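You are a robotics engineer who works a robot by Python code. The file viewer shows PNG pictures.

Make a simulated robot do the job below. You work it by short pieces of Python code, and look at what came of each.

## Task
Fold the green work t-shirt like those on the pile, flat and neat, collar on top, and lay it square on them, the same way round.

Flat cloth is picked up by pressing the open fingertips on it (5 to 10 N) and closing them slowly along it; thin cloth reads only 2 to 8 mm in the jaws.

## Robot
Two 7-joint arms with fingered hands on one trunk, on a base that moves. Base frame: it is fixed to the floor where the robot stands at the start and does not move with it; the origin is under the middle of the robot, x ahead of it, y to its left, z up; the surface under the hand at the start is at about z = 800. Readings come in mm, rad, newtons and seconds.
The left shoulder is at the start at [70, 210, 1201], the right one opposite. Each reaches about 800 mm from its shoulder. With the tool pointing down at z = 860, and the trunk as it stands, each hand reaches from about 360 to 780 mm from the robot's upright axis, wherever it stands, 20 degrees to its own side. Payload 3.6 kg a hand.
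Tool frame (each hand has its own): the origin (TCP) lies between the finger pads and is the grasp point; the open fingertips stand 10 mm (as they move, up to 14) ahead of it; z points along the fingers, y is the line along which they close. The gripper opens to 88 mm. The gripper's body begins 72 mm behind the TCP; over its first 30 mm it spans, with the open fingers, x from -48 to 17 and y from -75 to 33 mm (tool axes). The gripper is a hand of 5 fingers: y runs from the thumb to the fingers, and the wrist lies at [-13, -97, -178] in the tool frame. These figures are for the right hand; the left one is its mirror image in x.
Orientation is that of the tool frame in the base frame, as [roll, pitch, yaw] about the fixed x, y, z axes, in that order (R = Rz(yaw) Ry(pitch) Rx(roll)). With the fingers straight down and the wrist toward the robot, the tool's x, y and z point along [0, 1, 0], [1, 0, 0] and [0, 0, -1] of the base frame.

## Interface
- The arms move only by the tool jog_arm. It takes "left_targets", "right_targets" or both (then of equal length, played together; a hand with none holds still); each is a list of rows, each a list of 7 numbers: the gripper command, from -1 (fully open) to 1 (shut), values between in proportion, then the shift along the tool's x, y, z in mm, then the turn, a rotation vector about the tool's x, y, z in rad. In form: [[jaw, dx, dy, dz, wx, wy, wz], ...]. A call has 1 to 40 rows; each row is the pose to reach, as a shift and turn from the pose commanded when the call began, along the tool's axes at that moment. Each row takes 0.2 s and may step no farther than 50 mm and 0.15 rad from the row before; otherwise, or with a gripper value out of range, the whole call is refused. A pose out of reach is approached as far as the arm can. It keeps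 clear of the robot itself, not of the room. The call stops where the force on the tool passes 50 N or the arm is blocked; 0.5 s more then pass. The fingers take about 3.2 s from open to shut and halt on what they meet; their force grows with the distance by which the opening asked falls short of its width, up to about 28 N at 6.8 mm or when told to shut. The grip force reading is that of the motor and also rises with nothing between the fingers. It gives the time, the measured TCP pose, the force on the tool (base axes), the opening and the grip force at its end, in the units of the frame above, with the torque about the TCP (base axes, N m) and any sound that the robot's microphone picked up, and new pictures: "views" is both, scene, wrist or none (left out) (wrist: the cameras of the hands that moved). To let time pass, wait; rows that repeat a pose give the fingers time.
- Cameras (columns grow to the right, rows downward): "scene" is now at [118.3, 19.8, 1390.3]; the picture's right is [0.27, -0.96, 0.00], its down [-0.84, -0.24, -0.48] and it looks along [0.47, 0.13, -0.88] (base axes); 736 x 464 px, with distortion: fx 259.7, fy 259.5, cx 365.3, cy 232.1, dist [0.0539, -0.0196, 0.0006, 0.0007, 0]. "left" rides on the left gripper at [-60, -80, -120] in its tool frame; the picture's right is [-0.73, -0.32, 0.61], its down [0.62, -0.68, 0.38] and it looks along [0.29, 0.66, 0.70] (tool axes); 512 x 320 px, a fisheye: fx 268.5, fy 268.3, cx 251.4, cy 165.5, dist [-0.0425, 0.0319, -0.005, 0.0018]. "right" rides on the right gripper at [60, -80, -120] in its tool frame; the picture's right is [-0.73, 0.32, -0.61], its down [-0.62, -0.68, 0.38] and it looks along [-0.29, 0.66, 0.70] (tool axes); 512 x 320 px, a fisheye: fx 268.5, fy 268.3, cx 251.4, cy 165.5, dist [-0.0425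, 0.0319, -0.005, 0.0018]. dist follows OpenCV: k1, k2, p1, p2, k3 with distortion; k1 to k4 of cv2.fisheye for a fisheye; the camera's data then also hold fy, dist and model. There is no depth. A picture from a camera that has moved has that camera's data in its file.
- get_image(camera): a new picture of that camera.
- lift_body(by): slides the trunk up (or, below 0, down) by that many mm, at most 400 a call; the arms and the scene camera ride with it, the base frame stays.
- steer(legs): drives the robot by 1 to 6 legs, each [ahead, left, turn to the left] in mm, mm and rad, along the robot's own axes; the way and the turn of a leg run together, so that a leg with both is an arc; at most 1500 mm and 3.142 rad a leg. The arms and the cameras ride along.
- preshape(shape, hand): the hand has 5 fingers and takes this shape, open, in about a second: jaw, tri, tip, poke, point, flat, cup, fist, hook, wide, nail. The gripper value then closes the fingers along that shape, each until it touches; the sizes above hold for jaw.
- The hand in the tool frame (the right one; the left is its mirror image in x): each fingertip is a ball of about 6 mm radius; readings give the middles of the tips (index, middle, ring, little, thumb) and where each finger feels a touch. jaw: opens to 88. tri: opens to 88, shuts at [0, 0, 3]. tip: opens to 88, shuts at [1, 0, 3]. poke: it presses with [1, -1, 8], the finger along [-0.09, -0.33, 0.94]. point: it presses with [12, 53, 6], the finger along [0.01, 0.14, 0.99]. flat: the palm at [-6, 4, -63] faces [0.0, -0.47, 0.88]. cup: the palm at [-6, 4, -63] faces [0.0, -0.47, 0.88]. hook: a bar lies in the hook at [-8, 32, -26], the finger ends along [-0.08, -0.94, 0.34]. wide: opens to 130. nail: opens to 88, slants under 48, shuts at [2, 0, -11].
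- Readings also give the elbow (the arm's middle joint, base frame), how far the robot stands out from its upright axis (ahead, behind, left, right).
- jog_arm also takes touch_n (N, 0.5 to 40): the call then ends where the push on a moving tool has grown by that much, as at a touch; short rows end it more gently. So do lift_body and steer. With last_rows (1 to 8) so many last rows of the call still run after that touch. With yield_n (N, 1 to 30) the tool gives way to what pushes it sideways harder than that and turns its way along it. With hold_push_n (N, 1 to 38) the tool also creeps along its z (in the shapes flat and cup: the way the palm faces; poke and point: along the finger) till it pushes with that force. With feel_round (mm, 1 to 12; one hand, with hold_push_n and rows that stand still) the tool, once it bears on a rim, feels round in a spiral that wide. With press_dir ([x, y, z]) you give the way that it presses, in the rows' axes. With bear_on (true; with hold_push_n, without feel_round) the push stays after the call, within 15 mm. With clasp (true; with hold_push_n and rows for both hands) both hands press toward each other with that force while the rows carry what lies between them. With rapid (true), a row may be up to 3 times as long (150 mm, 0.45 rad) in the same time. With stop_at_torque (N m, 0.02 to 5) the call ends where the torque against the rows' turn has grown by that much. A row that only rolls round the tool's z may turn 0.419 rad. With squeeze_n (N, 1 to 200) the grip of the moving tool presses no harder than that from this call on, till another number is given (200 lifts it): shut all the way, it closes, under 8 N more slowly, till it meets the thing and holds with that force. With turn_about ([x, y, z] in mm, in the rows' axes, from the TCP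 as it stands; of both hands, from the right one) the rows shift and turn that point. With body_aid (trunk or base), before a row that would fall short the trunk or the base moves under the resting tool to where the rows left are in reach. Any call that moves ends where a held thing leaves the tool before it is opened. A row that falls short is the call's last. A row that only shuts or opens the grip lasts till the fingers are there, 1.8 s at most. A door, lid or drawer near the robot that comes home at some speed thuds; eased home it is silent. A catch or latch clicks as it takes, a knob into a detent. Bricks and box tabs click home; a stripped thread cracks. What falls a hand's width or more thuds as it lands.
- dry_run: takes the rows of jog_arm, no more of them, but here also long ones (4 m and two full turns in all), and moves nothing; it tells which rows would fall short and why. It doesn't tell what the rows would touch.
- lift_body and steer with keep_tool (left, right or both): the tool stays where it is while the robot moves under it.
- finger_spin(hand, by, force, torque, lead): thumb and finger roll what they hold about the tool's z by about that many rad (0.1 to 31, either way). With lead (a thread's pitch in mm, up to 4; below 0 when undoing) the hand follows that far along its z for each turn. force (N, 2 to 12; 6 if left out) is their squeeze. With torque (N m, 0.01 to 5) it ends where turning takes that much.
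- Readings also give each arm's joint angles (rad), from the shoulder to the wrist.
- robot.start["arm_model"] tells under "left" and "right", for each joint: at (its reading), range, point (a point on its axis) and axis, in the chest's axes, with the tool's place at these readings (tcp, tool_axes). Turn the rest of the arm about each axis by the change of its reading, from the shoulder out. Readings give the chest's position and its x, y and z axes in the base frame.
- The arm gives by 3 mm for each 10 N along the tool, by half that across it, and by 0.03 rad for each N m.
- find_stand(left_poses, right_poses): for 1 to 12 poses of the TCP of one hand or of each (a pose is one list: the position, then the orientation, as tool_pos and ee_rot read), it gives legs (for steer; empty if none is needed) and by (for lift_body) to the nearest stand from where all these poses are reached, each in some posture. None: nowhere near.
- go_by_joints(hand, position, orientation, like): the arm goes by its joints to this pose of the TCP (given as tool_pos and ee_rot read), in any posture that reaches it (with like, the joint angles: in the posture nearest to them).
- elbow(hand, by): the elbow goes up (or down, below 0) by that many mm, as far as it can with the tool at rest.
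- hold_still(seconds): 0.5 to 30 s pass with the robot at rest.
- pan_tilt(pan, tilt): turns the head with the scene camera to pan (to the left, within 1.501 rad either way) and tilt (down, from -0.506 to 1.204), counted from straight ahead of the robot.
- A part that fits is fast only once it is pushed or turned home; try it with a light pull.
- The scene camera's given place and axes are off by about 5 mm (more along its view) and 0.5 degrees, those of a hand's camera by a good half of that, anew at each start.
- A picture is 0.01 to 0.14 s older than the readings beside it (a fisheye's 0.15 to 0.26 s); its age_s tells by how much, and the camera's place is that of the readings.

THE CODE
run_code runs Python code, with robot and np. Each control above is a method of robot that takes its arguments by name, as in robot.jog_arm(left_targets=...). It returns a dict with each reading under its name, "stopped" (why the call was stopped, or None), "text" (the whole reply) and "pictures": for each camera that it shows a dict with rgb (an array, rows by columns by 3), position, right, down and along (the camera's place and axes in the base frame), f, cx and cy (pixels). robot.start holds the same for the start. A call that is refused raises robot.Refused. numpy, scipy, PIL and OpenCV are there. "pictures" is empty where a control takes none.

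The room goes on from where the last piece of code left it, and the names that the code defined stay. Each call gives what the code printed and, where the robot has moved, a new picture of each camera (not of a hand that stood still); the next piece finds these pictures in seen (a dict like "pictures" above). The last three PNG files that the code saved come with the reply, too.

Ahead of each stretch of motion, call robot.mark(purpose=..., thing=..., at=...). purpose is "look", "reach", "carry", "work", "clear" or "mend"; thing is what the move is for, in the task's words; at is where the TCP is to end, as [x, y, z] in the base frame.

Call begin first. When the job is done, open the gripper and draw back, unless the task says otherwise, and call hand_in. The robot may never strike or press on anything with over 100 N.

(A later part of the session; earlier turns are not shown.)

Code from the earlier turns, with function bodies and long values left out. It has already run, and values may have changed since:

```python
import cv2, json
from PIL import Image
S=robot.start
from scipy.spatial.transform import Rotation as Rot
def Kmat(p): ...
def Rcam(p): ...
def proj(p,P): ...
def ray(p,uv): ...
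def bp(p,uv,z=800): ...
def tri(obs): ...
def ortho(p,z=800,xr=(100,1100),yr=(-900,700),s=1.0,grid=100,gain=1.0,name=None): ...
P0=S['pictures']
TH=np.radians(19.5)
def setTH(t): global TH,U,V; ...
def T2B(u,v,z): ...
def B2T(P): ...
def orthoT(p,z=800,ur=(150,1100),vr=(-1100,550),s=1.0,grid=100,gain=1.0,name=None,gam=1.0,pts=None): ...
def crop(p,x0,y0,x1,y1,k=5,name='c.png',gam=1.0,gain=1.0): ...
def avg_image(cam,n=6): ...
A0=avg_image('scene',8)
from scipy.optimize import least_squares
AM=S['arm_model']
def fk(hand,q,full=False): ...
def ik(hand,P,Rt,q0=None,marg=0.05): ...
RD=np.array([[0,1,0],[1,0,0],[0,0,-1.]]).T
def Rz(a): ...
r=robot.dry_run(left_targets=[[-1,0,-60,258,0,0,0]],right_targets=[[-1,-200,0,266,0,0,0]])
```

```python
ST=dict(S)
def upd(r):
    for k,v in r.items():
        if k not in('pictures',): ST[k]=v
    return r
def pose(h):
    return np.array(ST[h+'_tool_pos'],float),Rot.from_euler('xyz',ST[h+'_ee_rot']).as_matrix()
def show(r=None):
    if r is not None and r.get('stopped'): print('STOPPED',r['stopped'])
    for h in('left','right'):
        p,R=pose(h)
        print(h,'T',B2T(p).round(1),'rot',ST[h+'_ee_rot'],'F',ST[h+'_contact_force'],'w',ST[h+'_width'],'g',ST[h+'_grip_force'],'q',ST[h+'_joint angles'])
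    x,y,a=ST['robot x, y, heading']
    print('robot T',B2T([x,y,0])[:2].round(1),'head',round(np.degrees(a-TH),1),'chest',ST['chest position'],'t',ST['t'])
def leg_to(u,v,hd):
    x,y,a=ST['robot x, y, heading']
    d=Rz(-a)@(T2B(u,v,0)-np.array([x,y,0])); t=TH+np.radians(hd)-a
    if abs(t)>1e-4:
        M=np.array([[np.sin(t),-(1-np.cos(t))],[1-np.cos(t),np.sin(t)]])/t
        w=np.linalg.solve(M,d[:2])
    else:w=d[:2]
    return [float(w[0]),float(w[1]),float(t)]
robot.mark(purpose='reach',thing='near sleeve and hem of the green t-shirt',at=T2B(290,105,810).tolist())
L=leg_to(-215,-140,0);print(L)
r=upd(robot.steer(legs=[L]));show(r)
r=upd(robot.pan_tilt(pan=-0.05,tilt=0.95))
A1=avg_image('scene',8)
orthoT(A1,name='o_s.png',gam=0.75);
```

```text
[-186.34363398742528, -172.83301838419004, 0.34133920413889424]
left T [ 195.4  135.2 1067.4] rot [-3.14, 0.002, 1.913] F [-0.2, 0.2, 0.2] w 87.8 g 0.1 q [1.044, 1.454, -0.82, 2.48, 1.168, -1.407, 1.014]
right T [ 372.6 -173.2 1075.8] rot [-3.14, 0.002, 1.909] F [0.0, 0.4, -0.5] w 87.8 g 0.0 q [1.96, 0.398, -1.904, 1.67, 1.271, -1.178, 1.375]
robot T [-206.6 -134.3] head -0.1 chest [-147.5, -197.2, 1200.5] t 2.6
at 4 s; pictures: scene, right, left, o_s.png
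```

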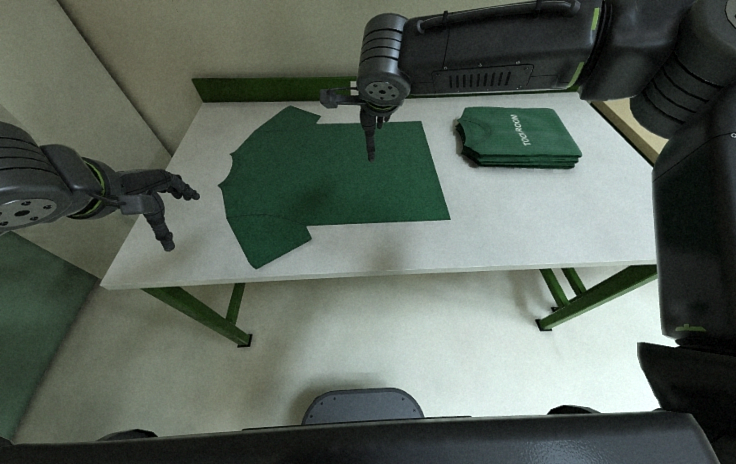

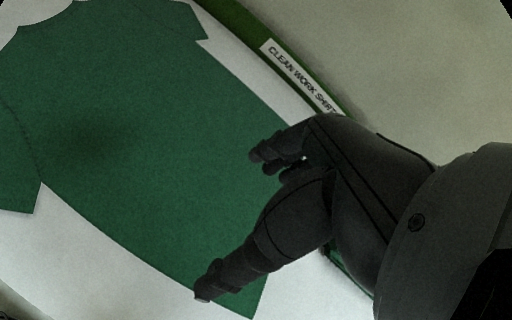

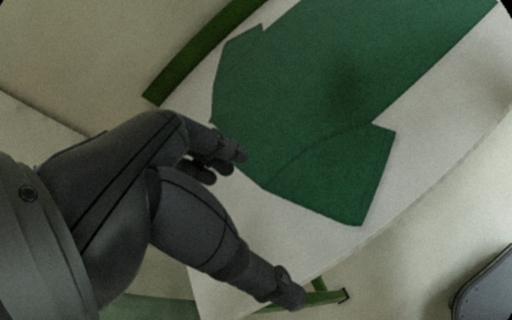

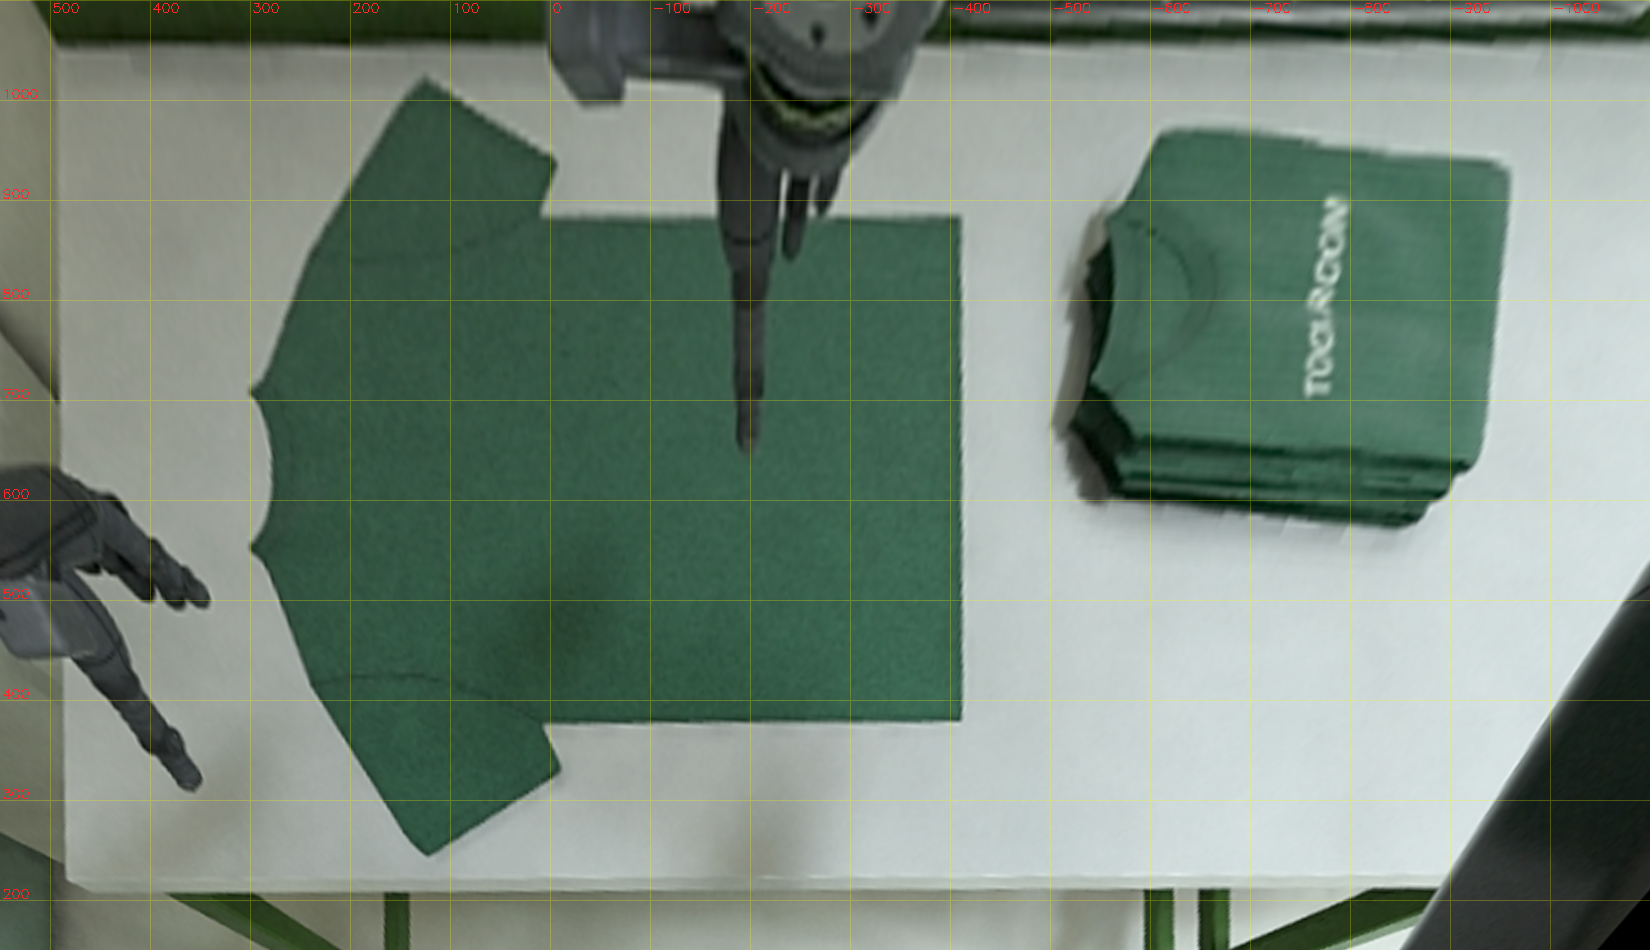

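```python
from scipy.spatial.transform import Slerp
from scipy.interpolate import CubicSpline, PchipInterpolator
def RT(yaw=0,pitch=0,roll=0):
    # yaw: tool y turned left from +u (deg); pitch>0: fingers point forward along tool y; roll about tool y
    return Rz(TH+np.radians(yaw))@RD@Rot.from_euler('x',-np.radians(pitch)).as_matrix()@Rot.from_euler('y',np.radians(roll)).as_matrix()
def jw(w): return float(np.clip(1-2*w/88,-1,1))
CMD={}
def torows(h,PR,J,base=None):
    p0,R0=base if base is not None else pose(h)
    return [[float(j)]+(R0.T@(p-p0)).tolist()+Rot.from_matrix(R0.T@R).as_rotvec().tolist() for (p,R),j in zip(PR,J)]
def curve(h,wps,n,ease=True,base=None):
    # wps: list of (table pos, R); smooth curve from the present pose through them
    p0,R0=base if base is not None else pose(h)
    P=np.array([p0]+[T2B(*w[0]) for w in wps]);Rs=Rot.from_matrix([R0]+[w[1] for w in wps])
    d=np.linalg.norm(np.diff(P,axis=0),axis=1)+np.array([100*(Rs[i].inv()*Rs[i+1]).magnitude() for i in range(len(wps))])+1e-3
    s=np.r_[0,np.cumsum(d)]/d.sum()
    t=np.arange(1,n+1)/n
    if ease: t=0.55*t+0.45*(3*t**2-2*t**3)
    t=np.clip(t,0,s[-1])
    f=PchipInterpolator(s,P);sl=Slerp(s,Rs)
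    return [(f(x),sl(x).as_matrix()) for x in t]
def maxstep(rows):
    a=np.array([[0]*7]+rows);return np.linalg.norm(np.diff(a[:,1:4],axis=0),axis=1).max().round(1),np.linalg.norm(np.diff(a[:,4:],axis=0),axis=1).max().round(3)
def dry(l=None,r=None):
    kw={}
    if l is not None:kw['left_targets']=l
    if r is not None:kw['right_targets']=r
    t=robot.dry_run(**kw)['text']
    print('\n'.join(x for x in t.split('\n') if 'fingertips' not in x))
    return 'fall short' not in t
print(RT(0,20)[:,2]@U)
n=11
l=torows('left',curve('left',[((275,112,960),RT()),((286,106,850),RT())],n),np.linspace(-1,jw(46),n))
rr=torows('right',curve('right',[((400,-350,930),RT()),((408,-381,850),RT())],n),np.linspace(-1,jw(38),n))
print(maxstep(l),maxstep(rr))
if dry(l,rr):
    robot.mark(purpose='reach',thing='near sleeve and near hem corner of the green t-shirt',at=T2B(286,106,812).tolist())
    r=upd(robot.jog_arm(left_targets=l,right_targets=rr));show(r);print(r['text'])
```

```text
0.34202014332566866
(np.float64(26.0), np.float64(0.001)) (np.float64(34.7), np.float64(0.001))
every row is in reach
left T [285.5 105.5 851.1] rot [-3.14, 0.0, 1.913] F [0.2, 0.2, 0.3] w 45.2 g 0.1 q [0.777, 1.068, -1.19, 2.016, 0.529, -1.072, 1.1]
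right T [ 407.7 -381.6  850.7] rot [-3.14, 0.0, 1.909] F [0.2, 0.9, 0.6] w 38.0 g 0.0 q [1.56, 0.747, -2.115, 1.487, 0.876, -0.646, 1.25]
robot T [-206.6 -134.3] head -0.1 chest [-147.1, -198.6, 1199.2] t 7.3
t: 7.3
left_tool_pos: [233.9, 194.8, 851.1]
left_ee_rot: [-3.14, 0.0, 1.913]
left_contact_force: [0.2, 0.2, 0.3]
left_wrist_torque: [-0.03, 0.03, -0.01]
left_width: 45.2
left_grip_force: 0.1
left_shape: jaw
left_fingertips: [[-4.9, 29.5, 4.4], [9.5, 28.8, 3.6], [22.6, 29.0, 0.3], [35.7, 30.9, -10.1], [-0.1, -29.2, 1.7]]
left_joint angles: [0.777, 1.068, -1.19, 2.016, 0.529, -1.072, 1.1]
left_elbow: [-119.0, 305.0, 1085.0]
right_tool_pos: [511.7, -223.6, 850.7]
right_ee_rot: [-3.14, 0.0, 1.909]
right_contact_force: [0.2, 0.9, 0.6]
right_wrist_torque: [-0.12, 0.06, -0.03]
right_width: 38.0
right_grip_force: 0.0
right_shape: jaw
right_fingertips: [[5.2, 24.0, 3.0], [-8.5, 24.7, 3.6], [-23.1, 26.3, -0.2], [-36.6, 27.4, -10.4], [0.1, -26.8, 2.4]]
right_joint angles: [1.56, 0.747, -2.115, 1.487, 0.876, -0.646, 1.25]
right_elbow: [277.0, -473.0, 1182.0]
left joints allow a turn about the tool's z of: [2.793, -0.349]
right joints allow a turn about the tool's z of: [1.745, -0.349]
trunk travel left (down, up): [-736.0, 204.0]
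robot x, y, heading: [-149.9, -195.6, 0.339]
stands out: [670.0, 270.0, 540.0, 480.0]
chest position: [-147.1, -198.6, 1199.2]
chest axes: [[0.9426, 0.334, -0.0028], [-0.334, 0.9426, -0.0002], [0.0026, 0.0011, 1.0]]
head pan, tilt: [-0.049, 0.949]
at 7 s; pictures: scene, right, left
```

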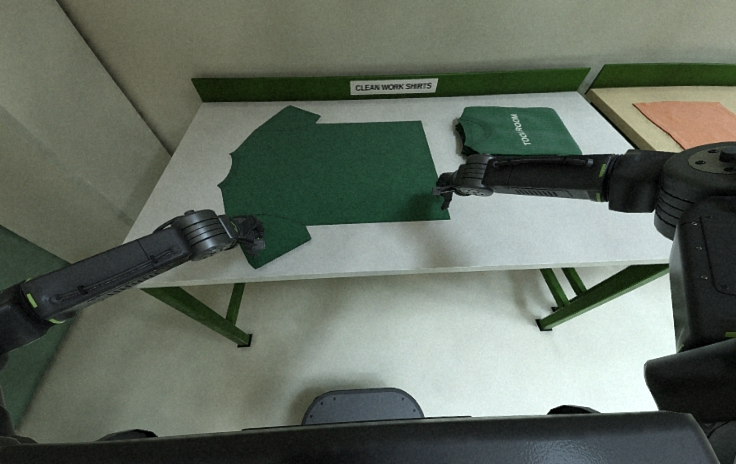

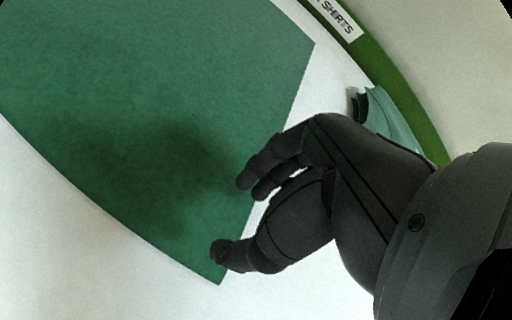

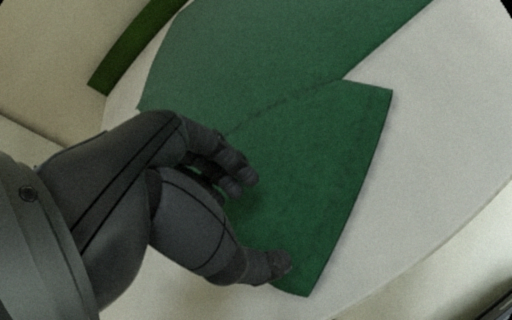

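```python
HL=avg_image('left',4);HR=avg_image('right',4)
print(B2T(bp(HR,[[219.5,285.5],[315,43]])).round(1))
print(B2T(bp(HL,[[307,297],[393,91],[343,79]])).round(1))
for obs in ([(HR,[219.5,285.5]),(A0,[516,247.3]),(A1,[450.5,219.5])],[(HL,[307,297]),(A0,[297,317]),(A1,[256,269])],[(HL,[393,91]),(A0,[356.5,275]),(A1,[311.5,239])]):
    X,e=tri(obs);print(B2T(X).round(1),e)
a=orthoT(HL,ur=(200,500),vr=(-50,250),s=2,grid=50,gam=0.7)
b=orthoT(HR,ur=(300,600),vr=(-500,-200),s=2,grid=50,gam=0.7)
Image.fromarray(np.hstack([a,b])).save('o_h.png')
```

```text
[[ 376.9 -411.   800. ]
 [ 866.1 -406.2  800. ]]
[[239.9 122.7 800. ]
 [329.2 -17.2 800. ]
 [374.7   3.4 800. ]]
[ 376.1 -410.3  802.2] [array([0.4, 0.5]), array([ 0. , -0.2]), array([-0.2,  0.1])]
[239.  118.5 808.4] [array([ 0.1, -1.3]), array([-0. ,  0.4]), array([-0.2, -0.1])]
[324.7 -13.9 807.1] [array([-1.1,  0. ]), array([0.1, 0.5]), array([ 0.2, -0.2])]
at 7 s; pictures: o_h.png
```

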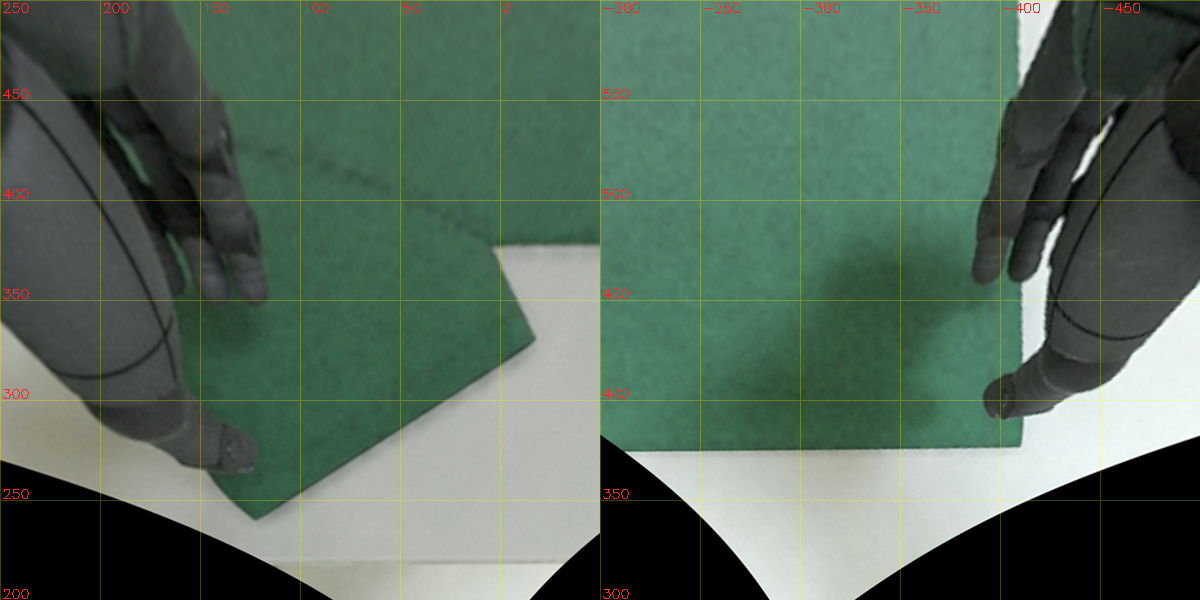

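```python
n=3
l=torows('left',curve('left',[((284,106,822),RT(0,2))],n),[jw(46)]*n)
rr=torows('right',curve('right',[((408,-382,821),RT(0,1))],n),[jw(38)]*n)
r=upd(robot.jog_arm(left_targets=l,right_targets=rr));show(r)
r=upd(robot.jog_arm(left_targets=[[jw(46),0,0,0,0,0,0]]*6,right_targets=[[jw(38),0,0,0,0,0,0]]*6,hold_push_n=7));show(r);print(r['text'])
```

```text
left T [283.9 105.2 821.8] rot [3.107, 0.004, 1.913] F [-0.4, 0.8, 0.2] w 45.2 g 0.0 q [0.726, 1.051, -1.232, 1.974, 0.403, -0.993, 1.171]
right T [ 407.5 -382.4  821.1] rot [3.126, 0.002, 1.915] F [0.2, 0.4, -0.3] w 38.0 g 0.0 q [1.473, 0.728, -2.094, 1.435, 0.775, -0.606, 1.309]
robot T [-206.6 -134.3] head -0.1 chest [-147.1, -198.6, 1199.8] t 8.3
left T [283.8 105.3 811.9] rot [3.11, 0.004, 1.913] F [-0.4, 1.0, 8.9] w 45.5 g 0.1 q [0.712, 1.033, -1.236, 1.941, 0.389, -0.972, 1.169]
right T [ 407.1 -381.8  811. ] rot [3.124, 0.0, 1.915] F [0.3, 0.1, 7.9] w 38.6 g 0.0 q [1.44, 0.712, -2.084, 1.401, 0.754, -0.588, 1.319]
robot T [-206.6 -134.3] head -0.1 chest [-149.1, -199.4, 1200.1] t 9.9
t: 9.9
left_tool_pos: [232.4, 194.0, 811.9]
left_ee_rot: [3.11, 0.004, 1.913]
left_contact_force: [-0.4, 1.0, 8.9]
left_mean force: [-0.14, 0.88, 2.37]
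left_wrist_torque: [-0.17, 0.26, -0.04]
left_width: 45.5
left_grip_force: 0.1
left_shape: jaw
left_fingertips: [[-4.9, 29.5, 4.4], [9.5, 28.8, 3.6], [22.6, 29.0, 0.3], [35.7, 30.9, -10.1], [-0.1, -29.2, 1.7]]
left_joint angles: [0.712, 1.033, -1.236, 1.941, 0.389, -0.972, 1.169]
left_elbow: [-120.0, 299.0, 1070.0]
right_tool_pos: [511.2, -224.0, 811.0]
right_ee_rot: [3.124, 0.0, 1.915]
right_contact_force: [0.3, 0.1, 7.9]
right_mean force: [0.5, 0.31, 2.27]
right_wrist_torque: [-0.08, 0.05, -0.01]
right_width: 38.6
right_grip_force: 0.0
right_shape: jaw
right_fingertips: [[5.0, 26.0, 3.7], [-8.5, 24.7, 3.6], [-23.1, 26.3, -0.2], [-36.6, 27.4, -10.4], [0.1, -24.9, 1.5]]
right_joint angles: [1.44, 0.712, -2.084, 1.401, 0.754, -0.588, 1.319]
right_elbow: [277.0, -464.0, 1153.0]
left joints allow a turn about the tool's z of: [0.698, -0.524]
right joints allow a turn about the tool's z of: [1.745, -0.349]
trunk travel left (down, up): [-736.0, 204.0]
robot x, y, heading: [-149.9, -195.6, 0.339]
stands out: [670.0, 270.0, 530.0, 470.0]
chest position: [-149.1, -199.4, 1200.1]
chest axes: [[0.9426, 0.334, -0.0009], [-0.334, 0.9426, -0.0001], [0.0008, 0.0004, 1.0]]
head pan, tilt: [-0.049, 0.949]
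at 10 s; pictures: scene, right, left
```

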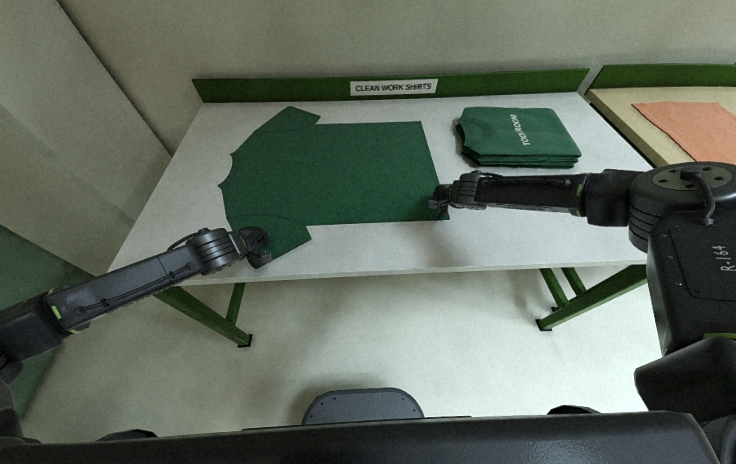

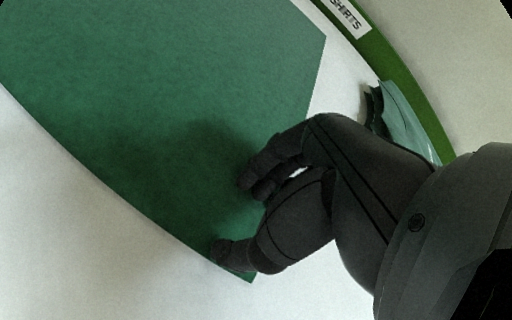

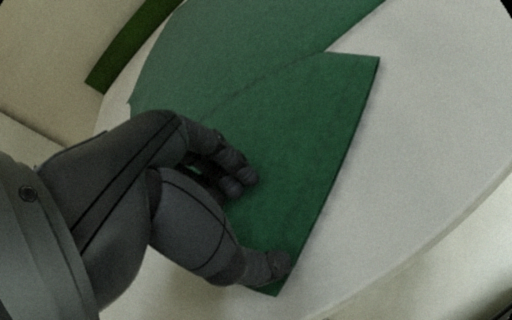

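```python
n=10
robot.mark(purpose='work',thing='pinch the near sleeve and hem corner of the green t-shirt',at=pose('left')[0].tolist())
l=[[float(j),0,0,0,0,0,0] for j in np.linspace(jw(46),1,n+1)[1:]]+[[1,0,0,0,0,0,0]]*2
rr=[[float(j),0,0,0,0,0,0] for j in np.linspace(jw(38),1,n+1)[1:]]+[[1,0,0,0,0,0,0]]*2
r=upd(robot.jog_arm(left_targets=l,right_targets=rr,hold_push_n=7));show(r);print(r['text'])
def hands(name='h.png',k=3,gam=0.6):
    a=avg_image('left',3);b=avg_image('right',3)
    o=np.hstack([a['rgb'][100:320,130:400],b['rgb'][100:320,112:382]]).astype(float)
    o=(255*(o/255)**gam).astype(np.uint8)
    Image.fromarray(cv2.resize(o,None,fx=k,fy=k,interpolation=cv2.INTER_CUBIC)).save(name)
    return a,b
HL,HR=hands()
```

```text
left T [284.4 106.2 810.4] rot [3.1, 0.005, 1.914] F [0.5, 2.9, 9.2] w 5.9 g 27.9 q [0.702, 1.033, -1.232, 1.937, 0.372, -0.967, 1.178]
right T [ 407.5 -380.   811. ] rot [3.121, -0.002, 1.916] F [-0.9, 1.8, 8.7] w 2.6 g 28.3 q [1.435, 0.712, -2.077, 1.4, 0.747, -0.586, 1.321]
robot T [-206.6 -134.3] head -0.1 chest [-149.7, -198.7, 1199.8] t 15.9
t: 15.9
left_tool_pos: [232.6, 195.0, 810.4]
left_ee_rot: [3.1, 0.005, 1.914]
left_contact_force: [0.5, 2.9, 9.2]
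left_mean force: [0.57, 1.01, 6.73]
left_wrist_torque: [-0.11, -0.04, -0.05]
left_width: 5.9
left_grip_force: 27.9
left_shape: jaw
left_fingertips: [[-6.6, 8.7, 2.8], [8.0, 7.8, 2.3], [23.0, 5.2, 0.2], [35.3, 5.8, -9.9], [-1.2, -0.8, -1.1]]
left_joint angles: [0.702, 1.033, -1.232, 1.937, 0.372, -0.967, 1.178]
left_elbow: [-121.0, 298.0, 1068.0]
right_tool_pos: [511.0, -222.2, 811.0]
right_ee_rot: [3.121, -0.002, 1.916]
right_contact_force: [-0.9, 1.8, 8.7]
right_mean force: [0.34, 0.95, 6.97]
right_wrist_torque: [0.05, -0.09, -0.01]
right_width: 2.6
right_grip_force: 28.3
right_shape: jaw
right_fingertips: [[5.9, 7.9, 3.3], [-10.5, 8.0, 2.3], [-23.6, 4.1, 0.2], [-36.3, 4.9, -9.9], [0.5, -1.1, 0.4]]
right_joint angles: [1.435, 0.712, -2.077, 1.4, 0.747, -0.586, 1.321]
right_elbow: [277.0, -464.0, 1152.0]
left joints allow a turn about the tool's z of: [0.698, -0.524]
right joints allow a turn about the tool's z of: [1.745, -0.349]
trunk travel left (down, up): [-736.0, 204.0]
robot x, y, heading: [-149.9, -195.6, 0.339]
stands out: [660.0, 270.0, 530.0, 470.0]
chest position: [-149.7, -198.7, 1199.8]
chest axes: [[0.9425, 0.3341, -0.0007], [-0.3341, 0.9425, -0.0008], [0.0004, 0.0009, 1.0]]
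head pan, tilt: [-0.049, 0.949]
at 16 s; pictures: scene, right, left, h.png
```

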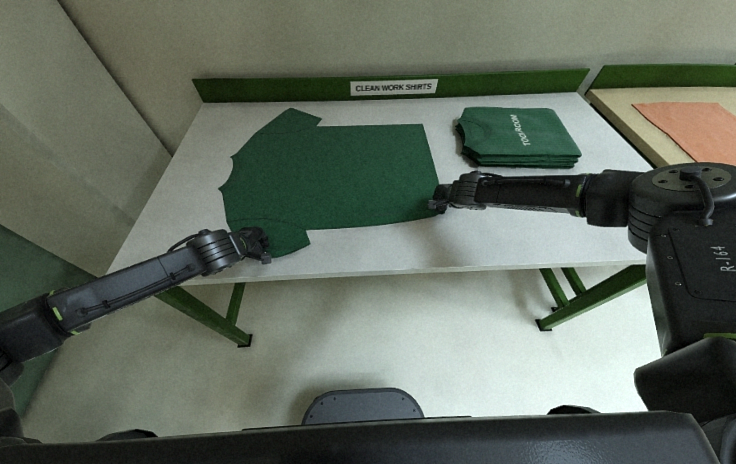

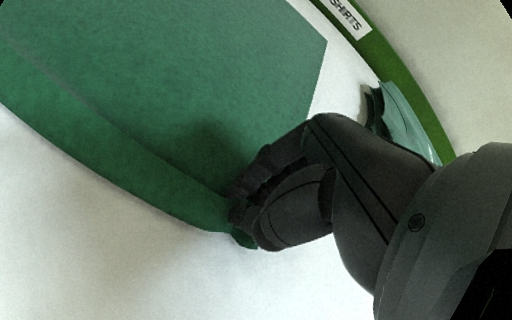

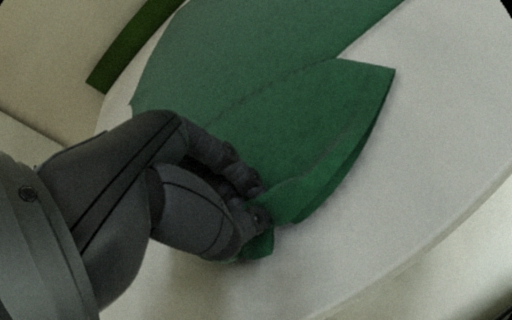

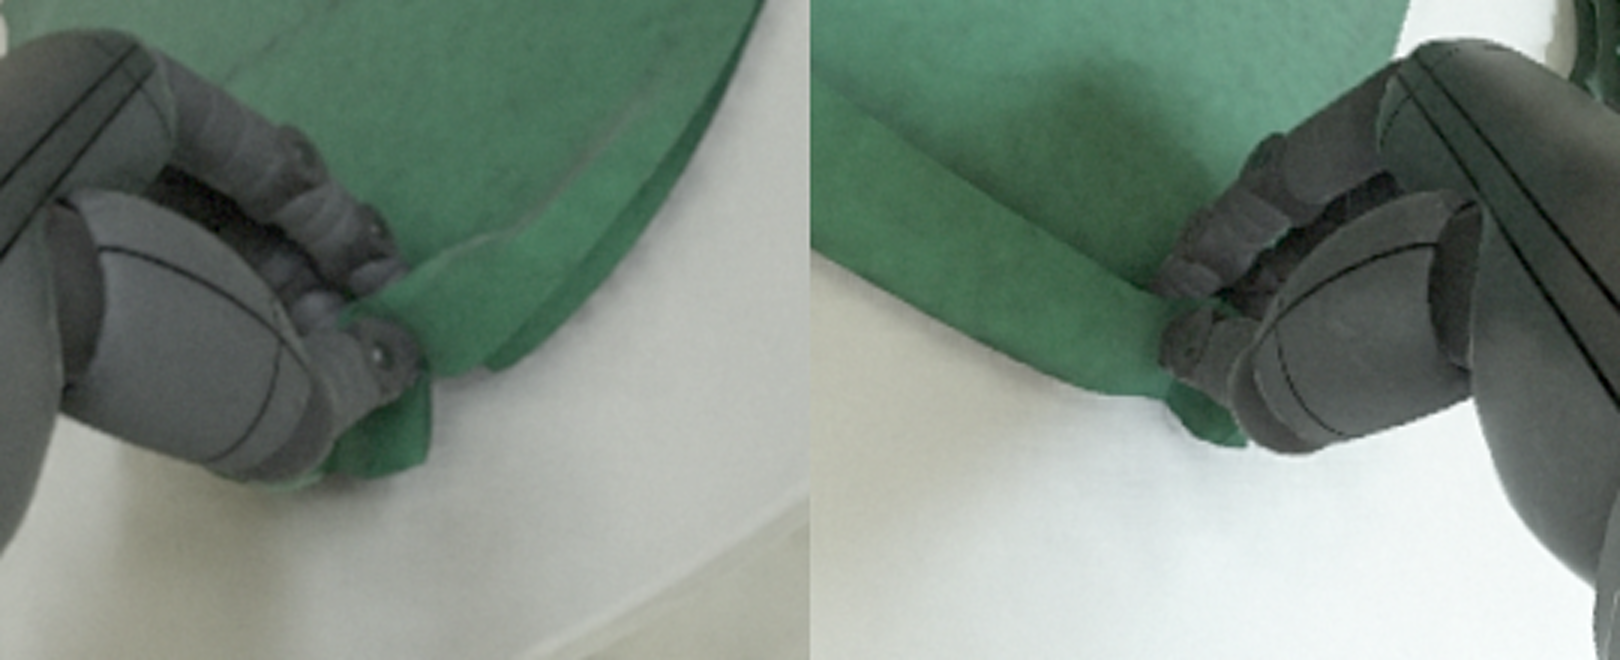

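```python
A=avg_image('scene',6)
orthoT(A,ur=(100,1080),vr=(-600,450),s=1.1,name='o_s.png',gam=0.75)
for ul,zl in ((110,835),(130,860),(150,900)):
    n=12
    l=torows('left',curve('left',[((270,106,825),RT()),((ul,106,zl),RT())],n),[1]*n)
    rr=torows('right',curve('right',[((393,-380,822),RT()),((ul+123,-380,830),RT())],n),[1]*n)
    print(ul,zl);dry(l,rr)
```

```text
110 835
every row is in reach
130 860
every row is in reach
150 900
left hand would fall short: row 12 (row 12: joint 4 at its end (1 is at the shoulder); short by 9.0 mm and 0.0 rad; the last pose is in reach with the trunk moved by 50.0 mm; with body_aid the robot looks for a place from which the rows are in reach)
at 16 s; pictures: scene, o_s.png
```

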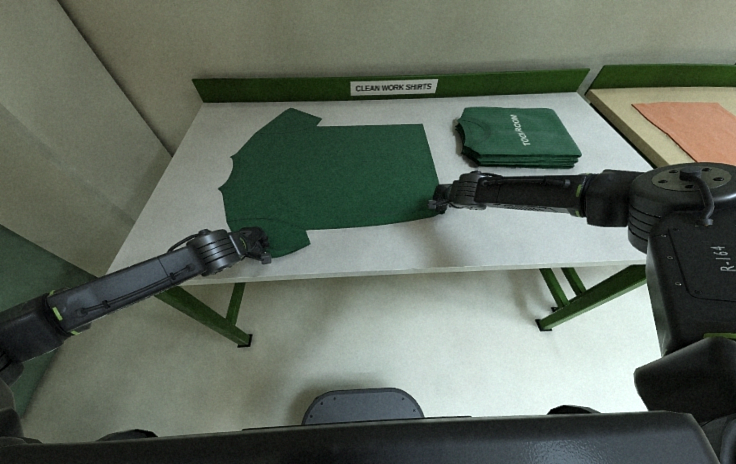

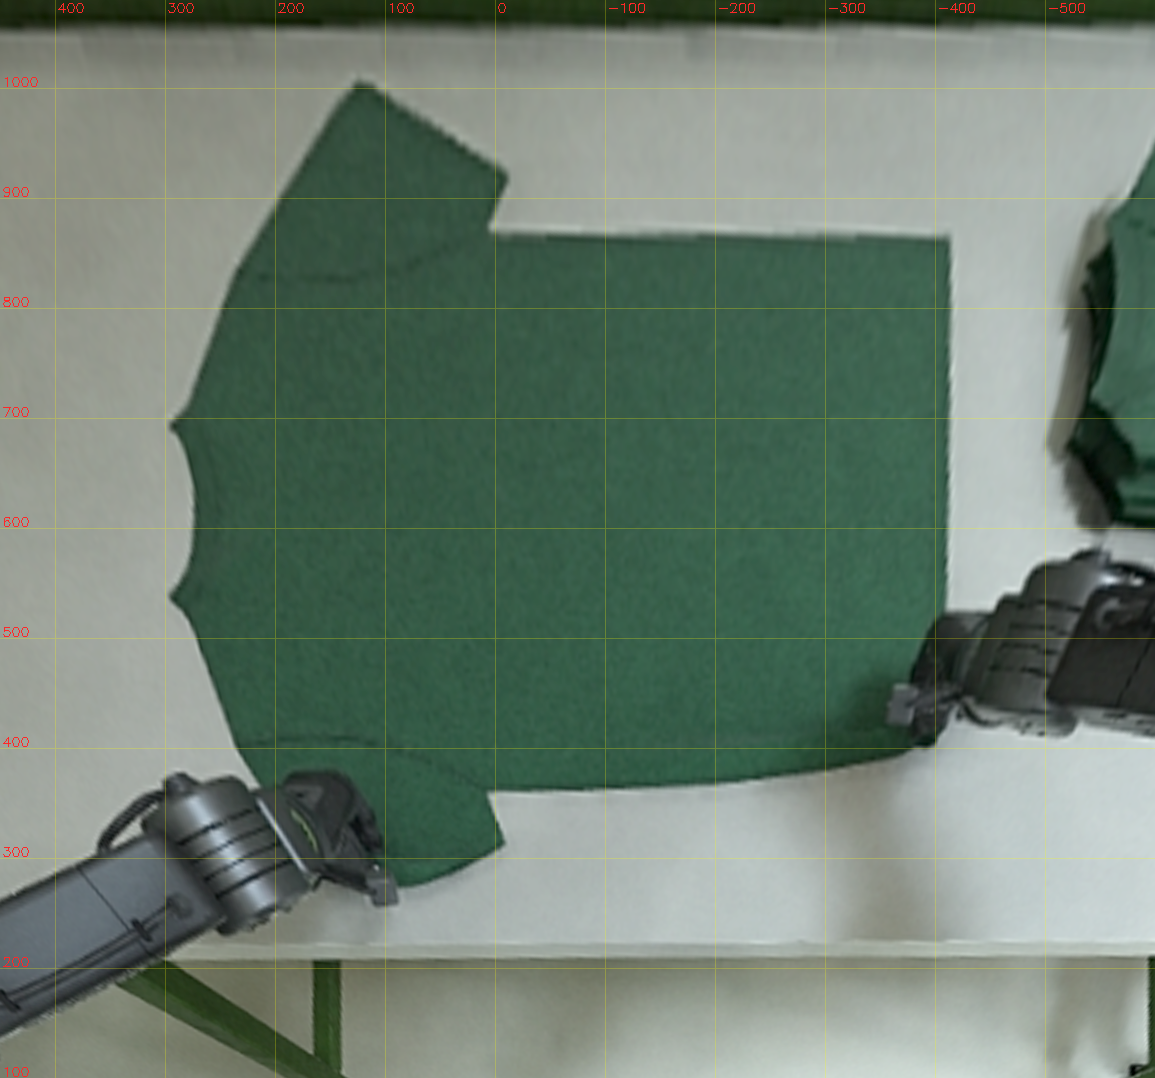

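```python
n=14
l=torows('left',curve('left',[((272,106,824),RT()),((120,106,832),RT())],n),[1]*n)
rr=torows('right',curve('right',[((395,-380,822),RT()),((242,-380,826),RT())],n),[1]*n)
if dry(l,rr):
    robot.mark(purpose='work',thing='draw the green t-shirt nearer by its near side',at=T2B(120,106,832).tolist())
    r=upd(robot.jog_arm(left_targets=l,right_targets=rr));show(r)
    A=avg_image('scene',6)
    orthoT(A,ur=(50,1000),vr=(-600,450),s=1.1,name='o_s.png',gam=0.75)
```

```text
every row is in reach
left T [120.2 105.5 829.9] rot [-3.135, -0.005, 1.906] F [0.2, 0.5, -0.8] w 2.3 g 28.4 q [0.426, 1.346, -1.279, 2.463, 0.08, -1.115, 1.464]
right T [ 242.5 -381.4  822.3] rot [3.14, 0.0, 1.915] F [0.3, 0.3, -0.3] w 2.3 g 27.7 q [1.388, 1.093, -2.084, 2.1, 0.339, -0.916, 1.595]
robot T [-206.6 -134.3] head -0.1 chest [-148.0, -199.0, 1200.4] t 19.4
at 19 s; pictures: scene, right, left, o_s.png
```

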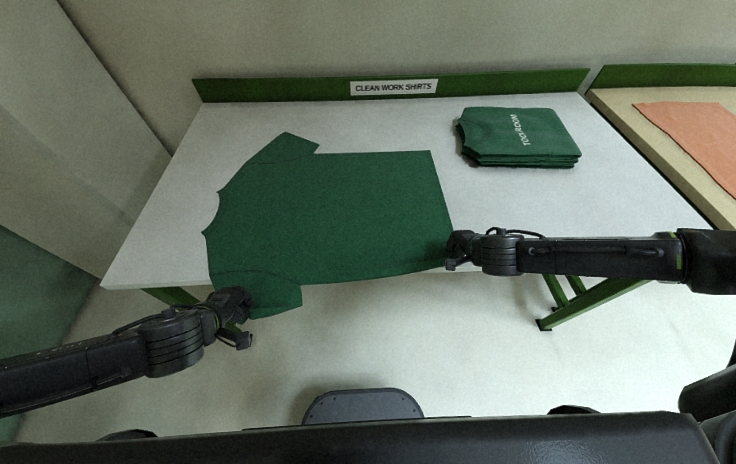

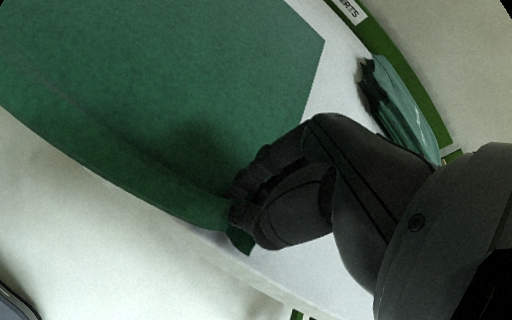

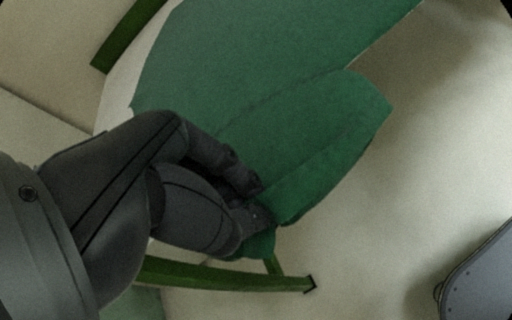

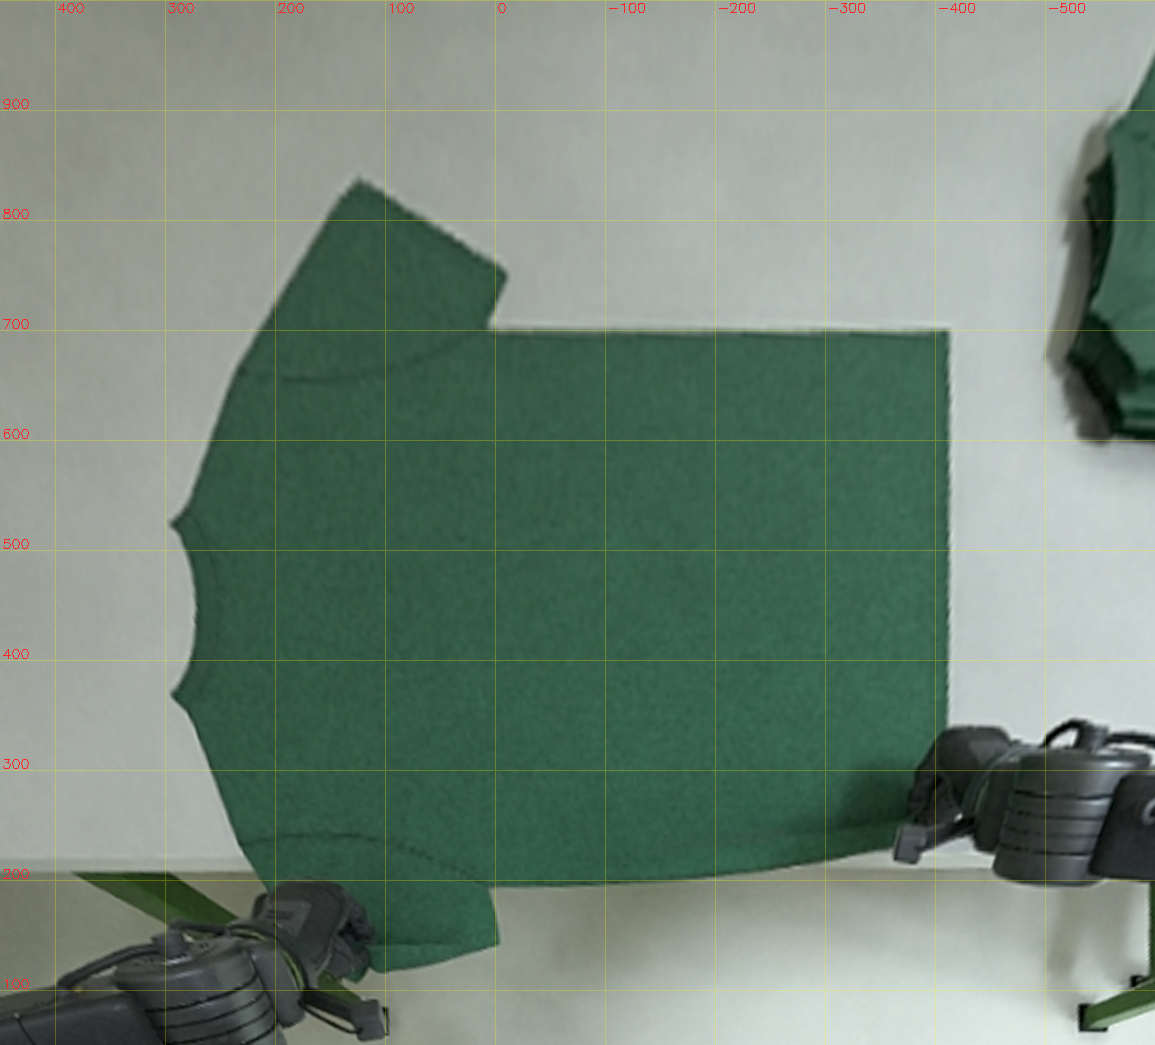

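```python
def arc(h,uf,u1,z1,H,v1,p1,n,skew=0.0,yaw1=0,base=None):
    p0,R0=base if base is not None else pose(h); a=B2T(p0)
    t=np.arange(1,n+1)/n; t=0.6*t+0.4*(3*t**2-2*t**3); ph=np.pi*t
    c=(1-np.cos(ph))/2
    u=a[0]+(u1-a[0])*c+skew*np.sin(ph)*np.cos(ph/2)**2
    z=a[2]+(z1-a[2])*c+H*np.sin(ph); v=a[1]+(v1-a[1])*c
    sl=Slerp([0,1],Rot.from_matrix([R0,RT(yaw1,p1)]))
    return [(T2B(u[i],v[i],z[i]),sl(min(1,c[i])).as_matrix()) for i in range(n)]
n=24
for pl,pr,H,sk in ((-15,-40,140,50),(-10,-30,140,70),(-5,-25,130,90)):
    Lp=arc('left',304,462,842,H,105,pl,n,sk);Rp=arc('right',304,352,836,42,-381,pr,n,10)
    l=torows('left',Lp,[1]*n);rr=torows('right',Rp,[1]*n)
    print(pl,pr,H,sk,maxstep(l));dry(l,rr)
print(np.array([B2T(p) for p,R in Lp]).round())
```

```text
-15 -40 140 50 (np.float64(25.0), np.float64(0.02))
every row is in reach
-10 -30 140 70 (np.float64(25.5), np.float64(0.013))
every row is in reach
-5 -25 130 90 (np.float64(25.6), np.float64(0.006))
every row is in reach
[[128. 106. 841.]
 [139. 106. 854.]
 [153. 106. 867.]
 [168. 106. 882.]
 [187. 105. 897.]
 [207. 105. 912.]
 [228. 105. 926.]
 [250. 105. 939.]
 [273. 105. 949.]
 [295. 105. 958.]
 [316. 105. 963.]
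 [336. 105. 966.]
 [355. 105. 965.]
 [373. 105. 962.]
 [390. 105. 955.]
 [405. 105. 946.]
 [419. 105. 934.]
 [431. 105. 921.]
 [441. 105. 907.]
 [449. 105. 893.]
 [455. 105. 879.]
 [459. 105. 865.]
 [461. 105. 853.]
 [462. 105. 842.]]
at 19 s; pictures: scene
```

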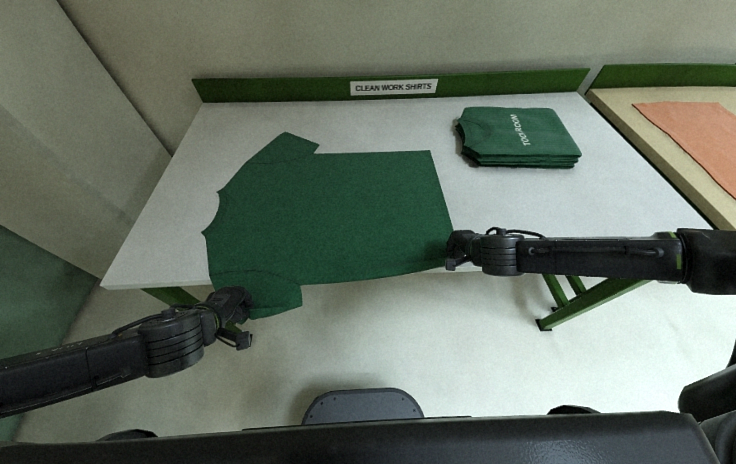

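```python
n=22
for pl,pr,H,sk in ((-25,-45,148,40),(-20,-45,145,45),(-15,-40,140,50)):
    Lp=arc('left',304,468,842,H,105,pl,n,sk);Rp=arc('right',304,356,836,45,-381,pr,n,8)
    l=torows('left',Lp,[1]*n);rr=torows('right',Rp,[1]*n)
    if dry(l,rr):
        print(pl,pr)
        robot.mark(purpose='work',thing='fold the near side of the green t-shirt inward',at=T2B(468,105,842).tolist())
        r=upd(robot.jog_arm(left_targets=l,right_targets=rr));show(r)
        A=avg_image('scene',6)
        orthoT(A,ur=(150,900),vr=(-600,450),s=1.3,name='o_s.png',gam=0.65)
        HL,HR=hands()
        break
```

```text
left hand would fall short: row 3, 21, 22 (row 3: joint 4 at its end (1 is at the shoulder); short by 10.0 mm and 0.0 rad; the last pose is in reach with the trunk moved by -100.0 mm; with body_aid the robot looks for a place from which the rows are in reach)
every row is in reach
-20 -45
left T [469.6 105.2 841.3] rot [-2.796, 0.0, 1.911] F [0.3, 1.1, -0.1] w 2.3 g 28.0 q [1.279, 0.297, -1.452, 0.456, 1.363, -1.035, 0.18]
right T [ 356.1 -382.5  834.7] rot [-2.354, 0.0, 1.906] F [-1.4, -3.1, 2.3] w 2.3 g 27.9 q [1.407, 0.44, -1.941, 0.78, 1.831, -1.288, 0.314]
robot T [-206.6 -134.3] head -0.1 chest [-145.6, -198.5, 1200.1] t 24.8
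at 25 s; pictures: scene, right, left, o_s.png, h.png
```

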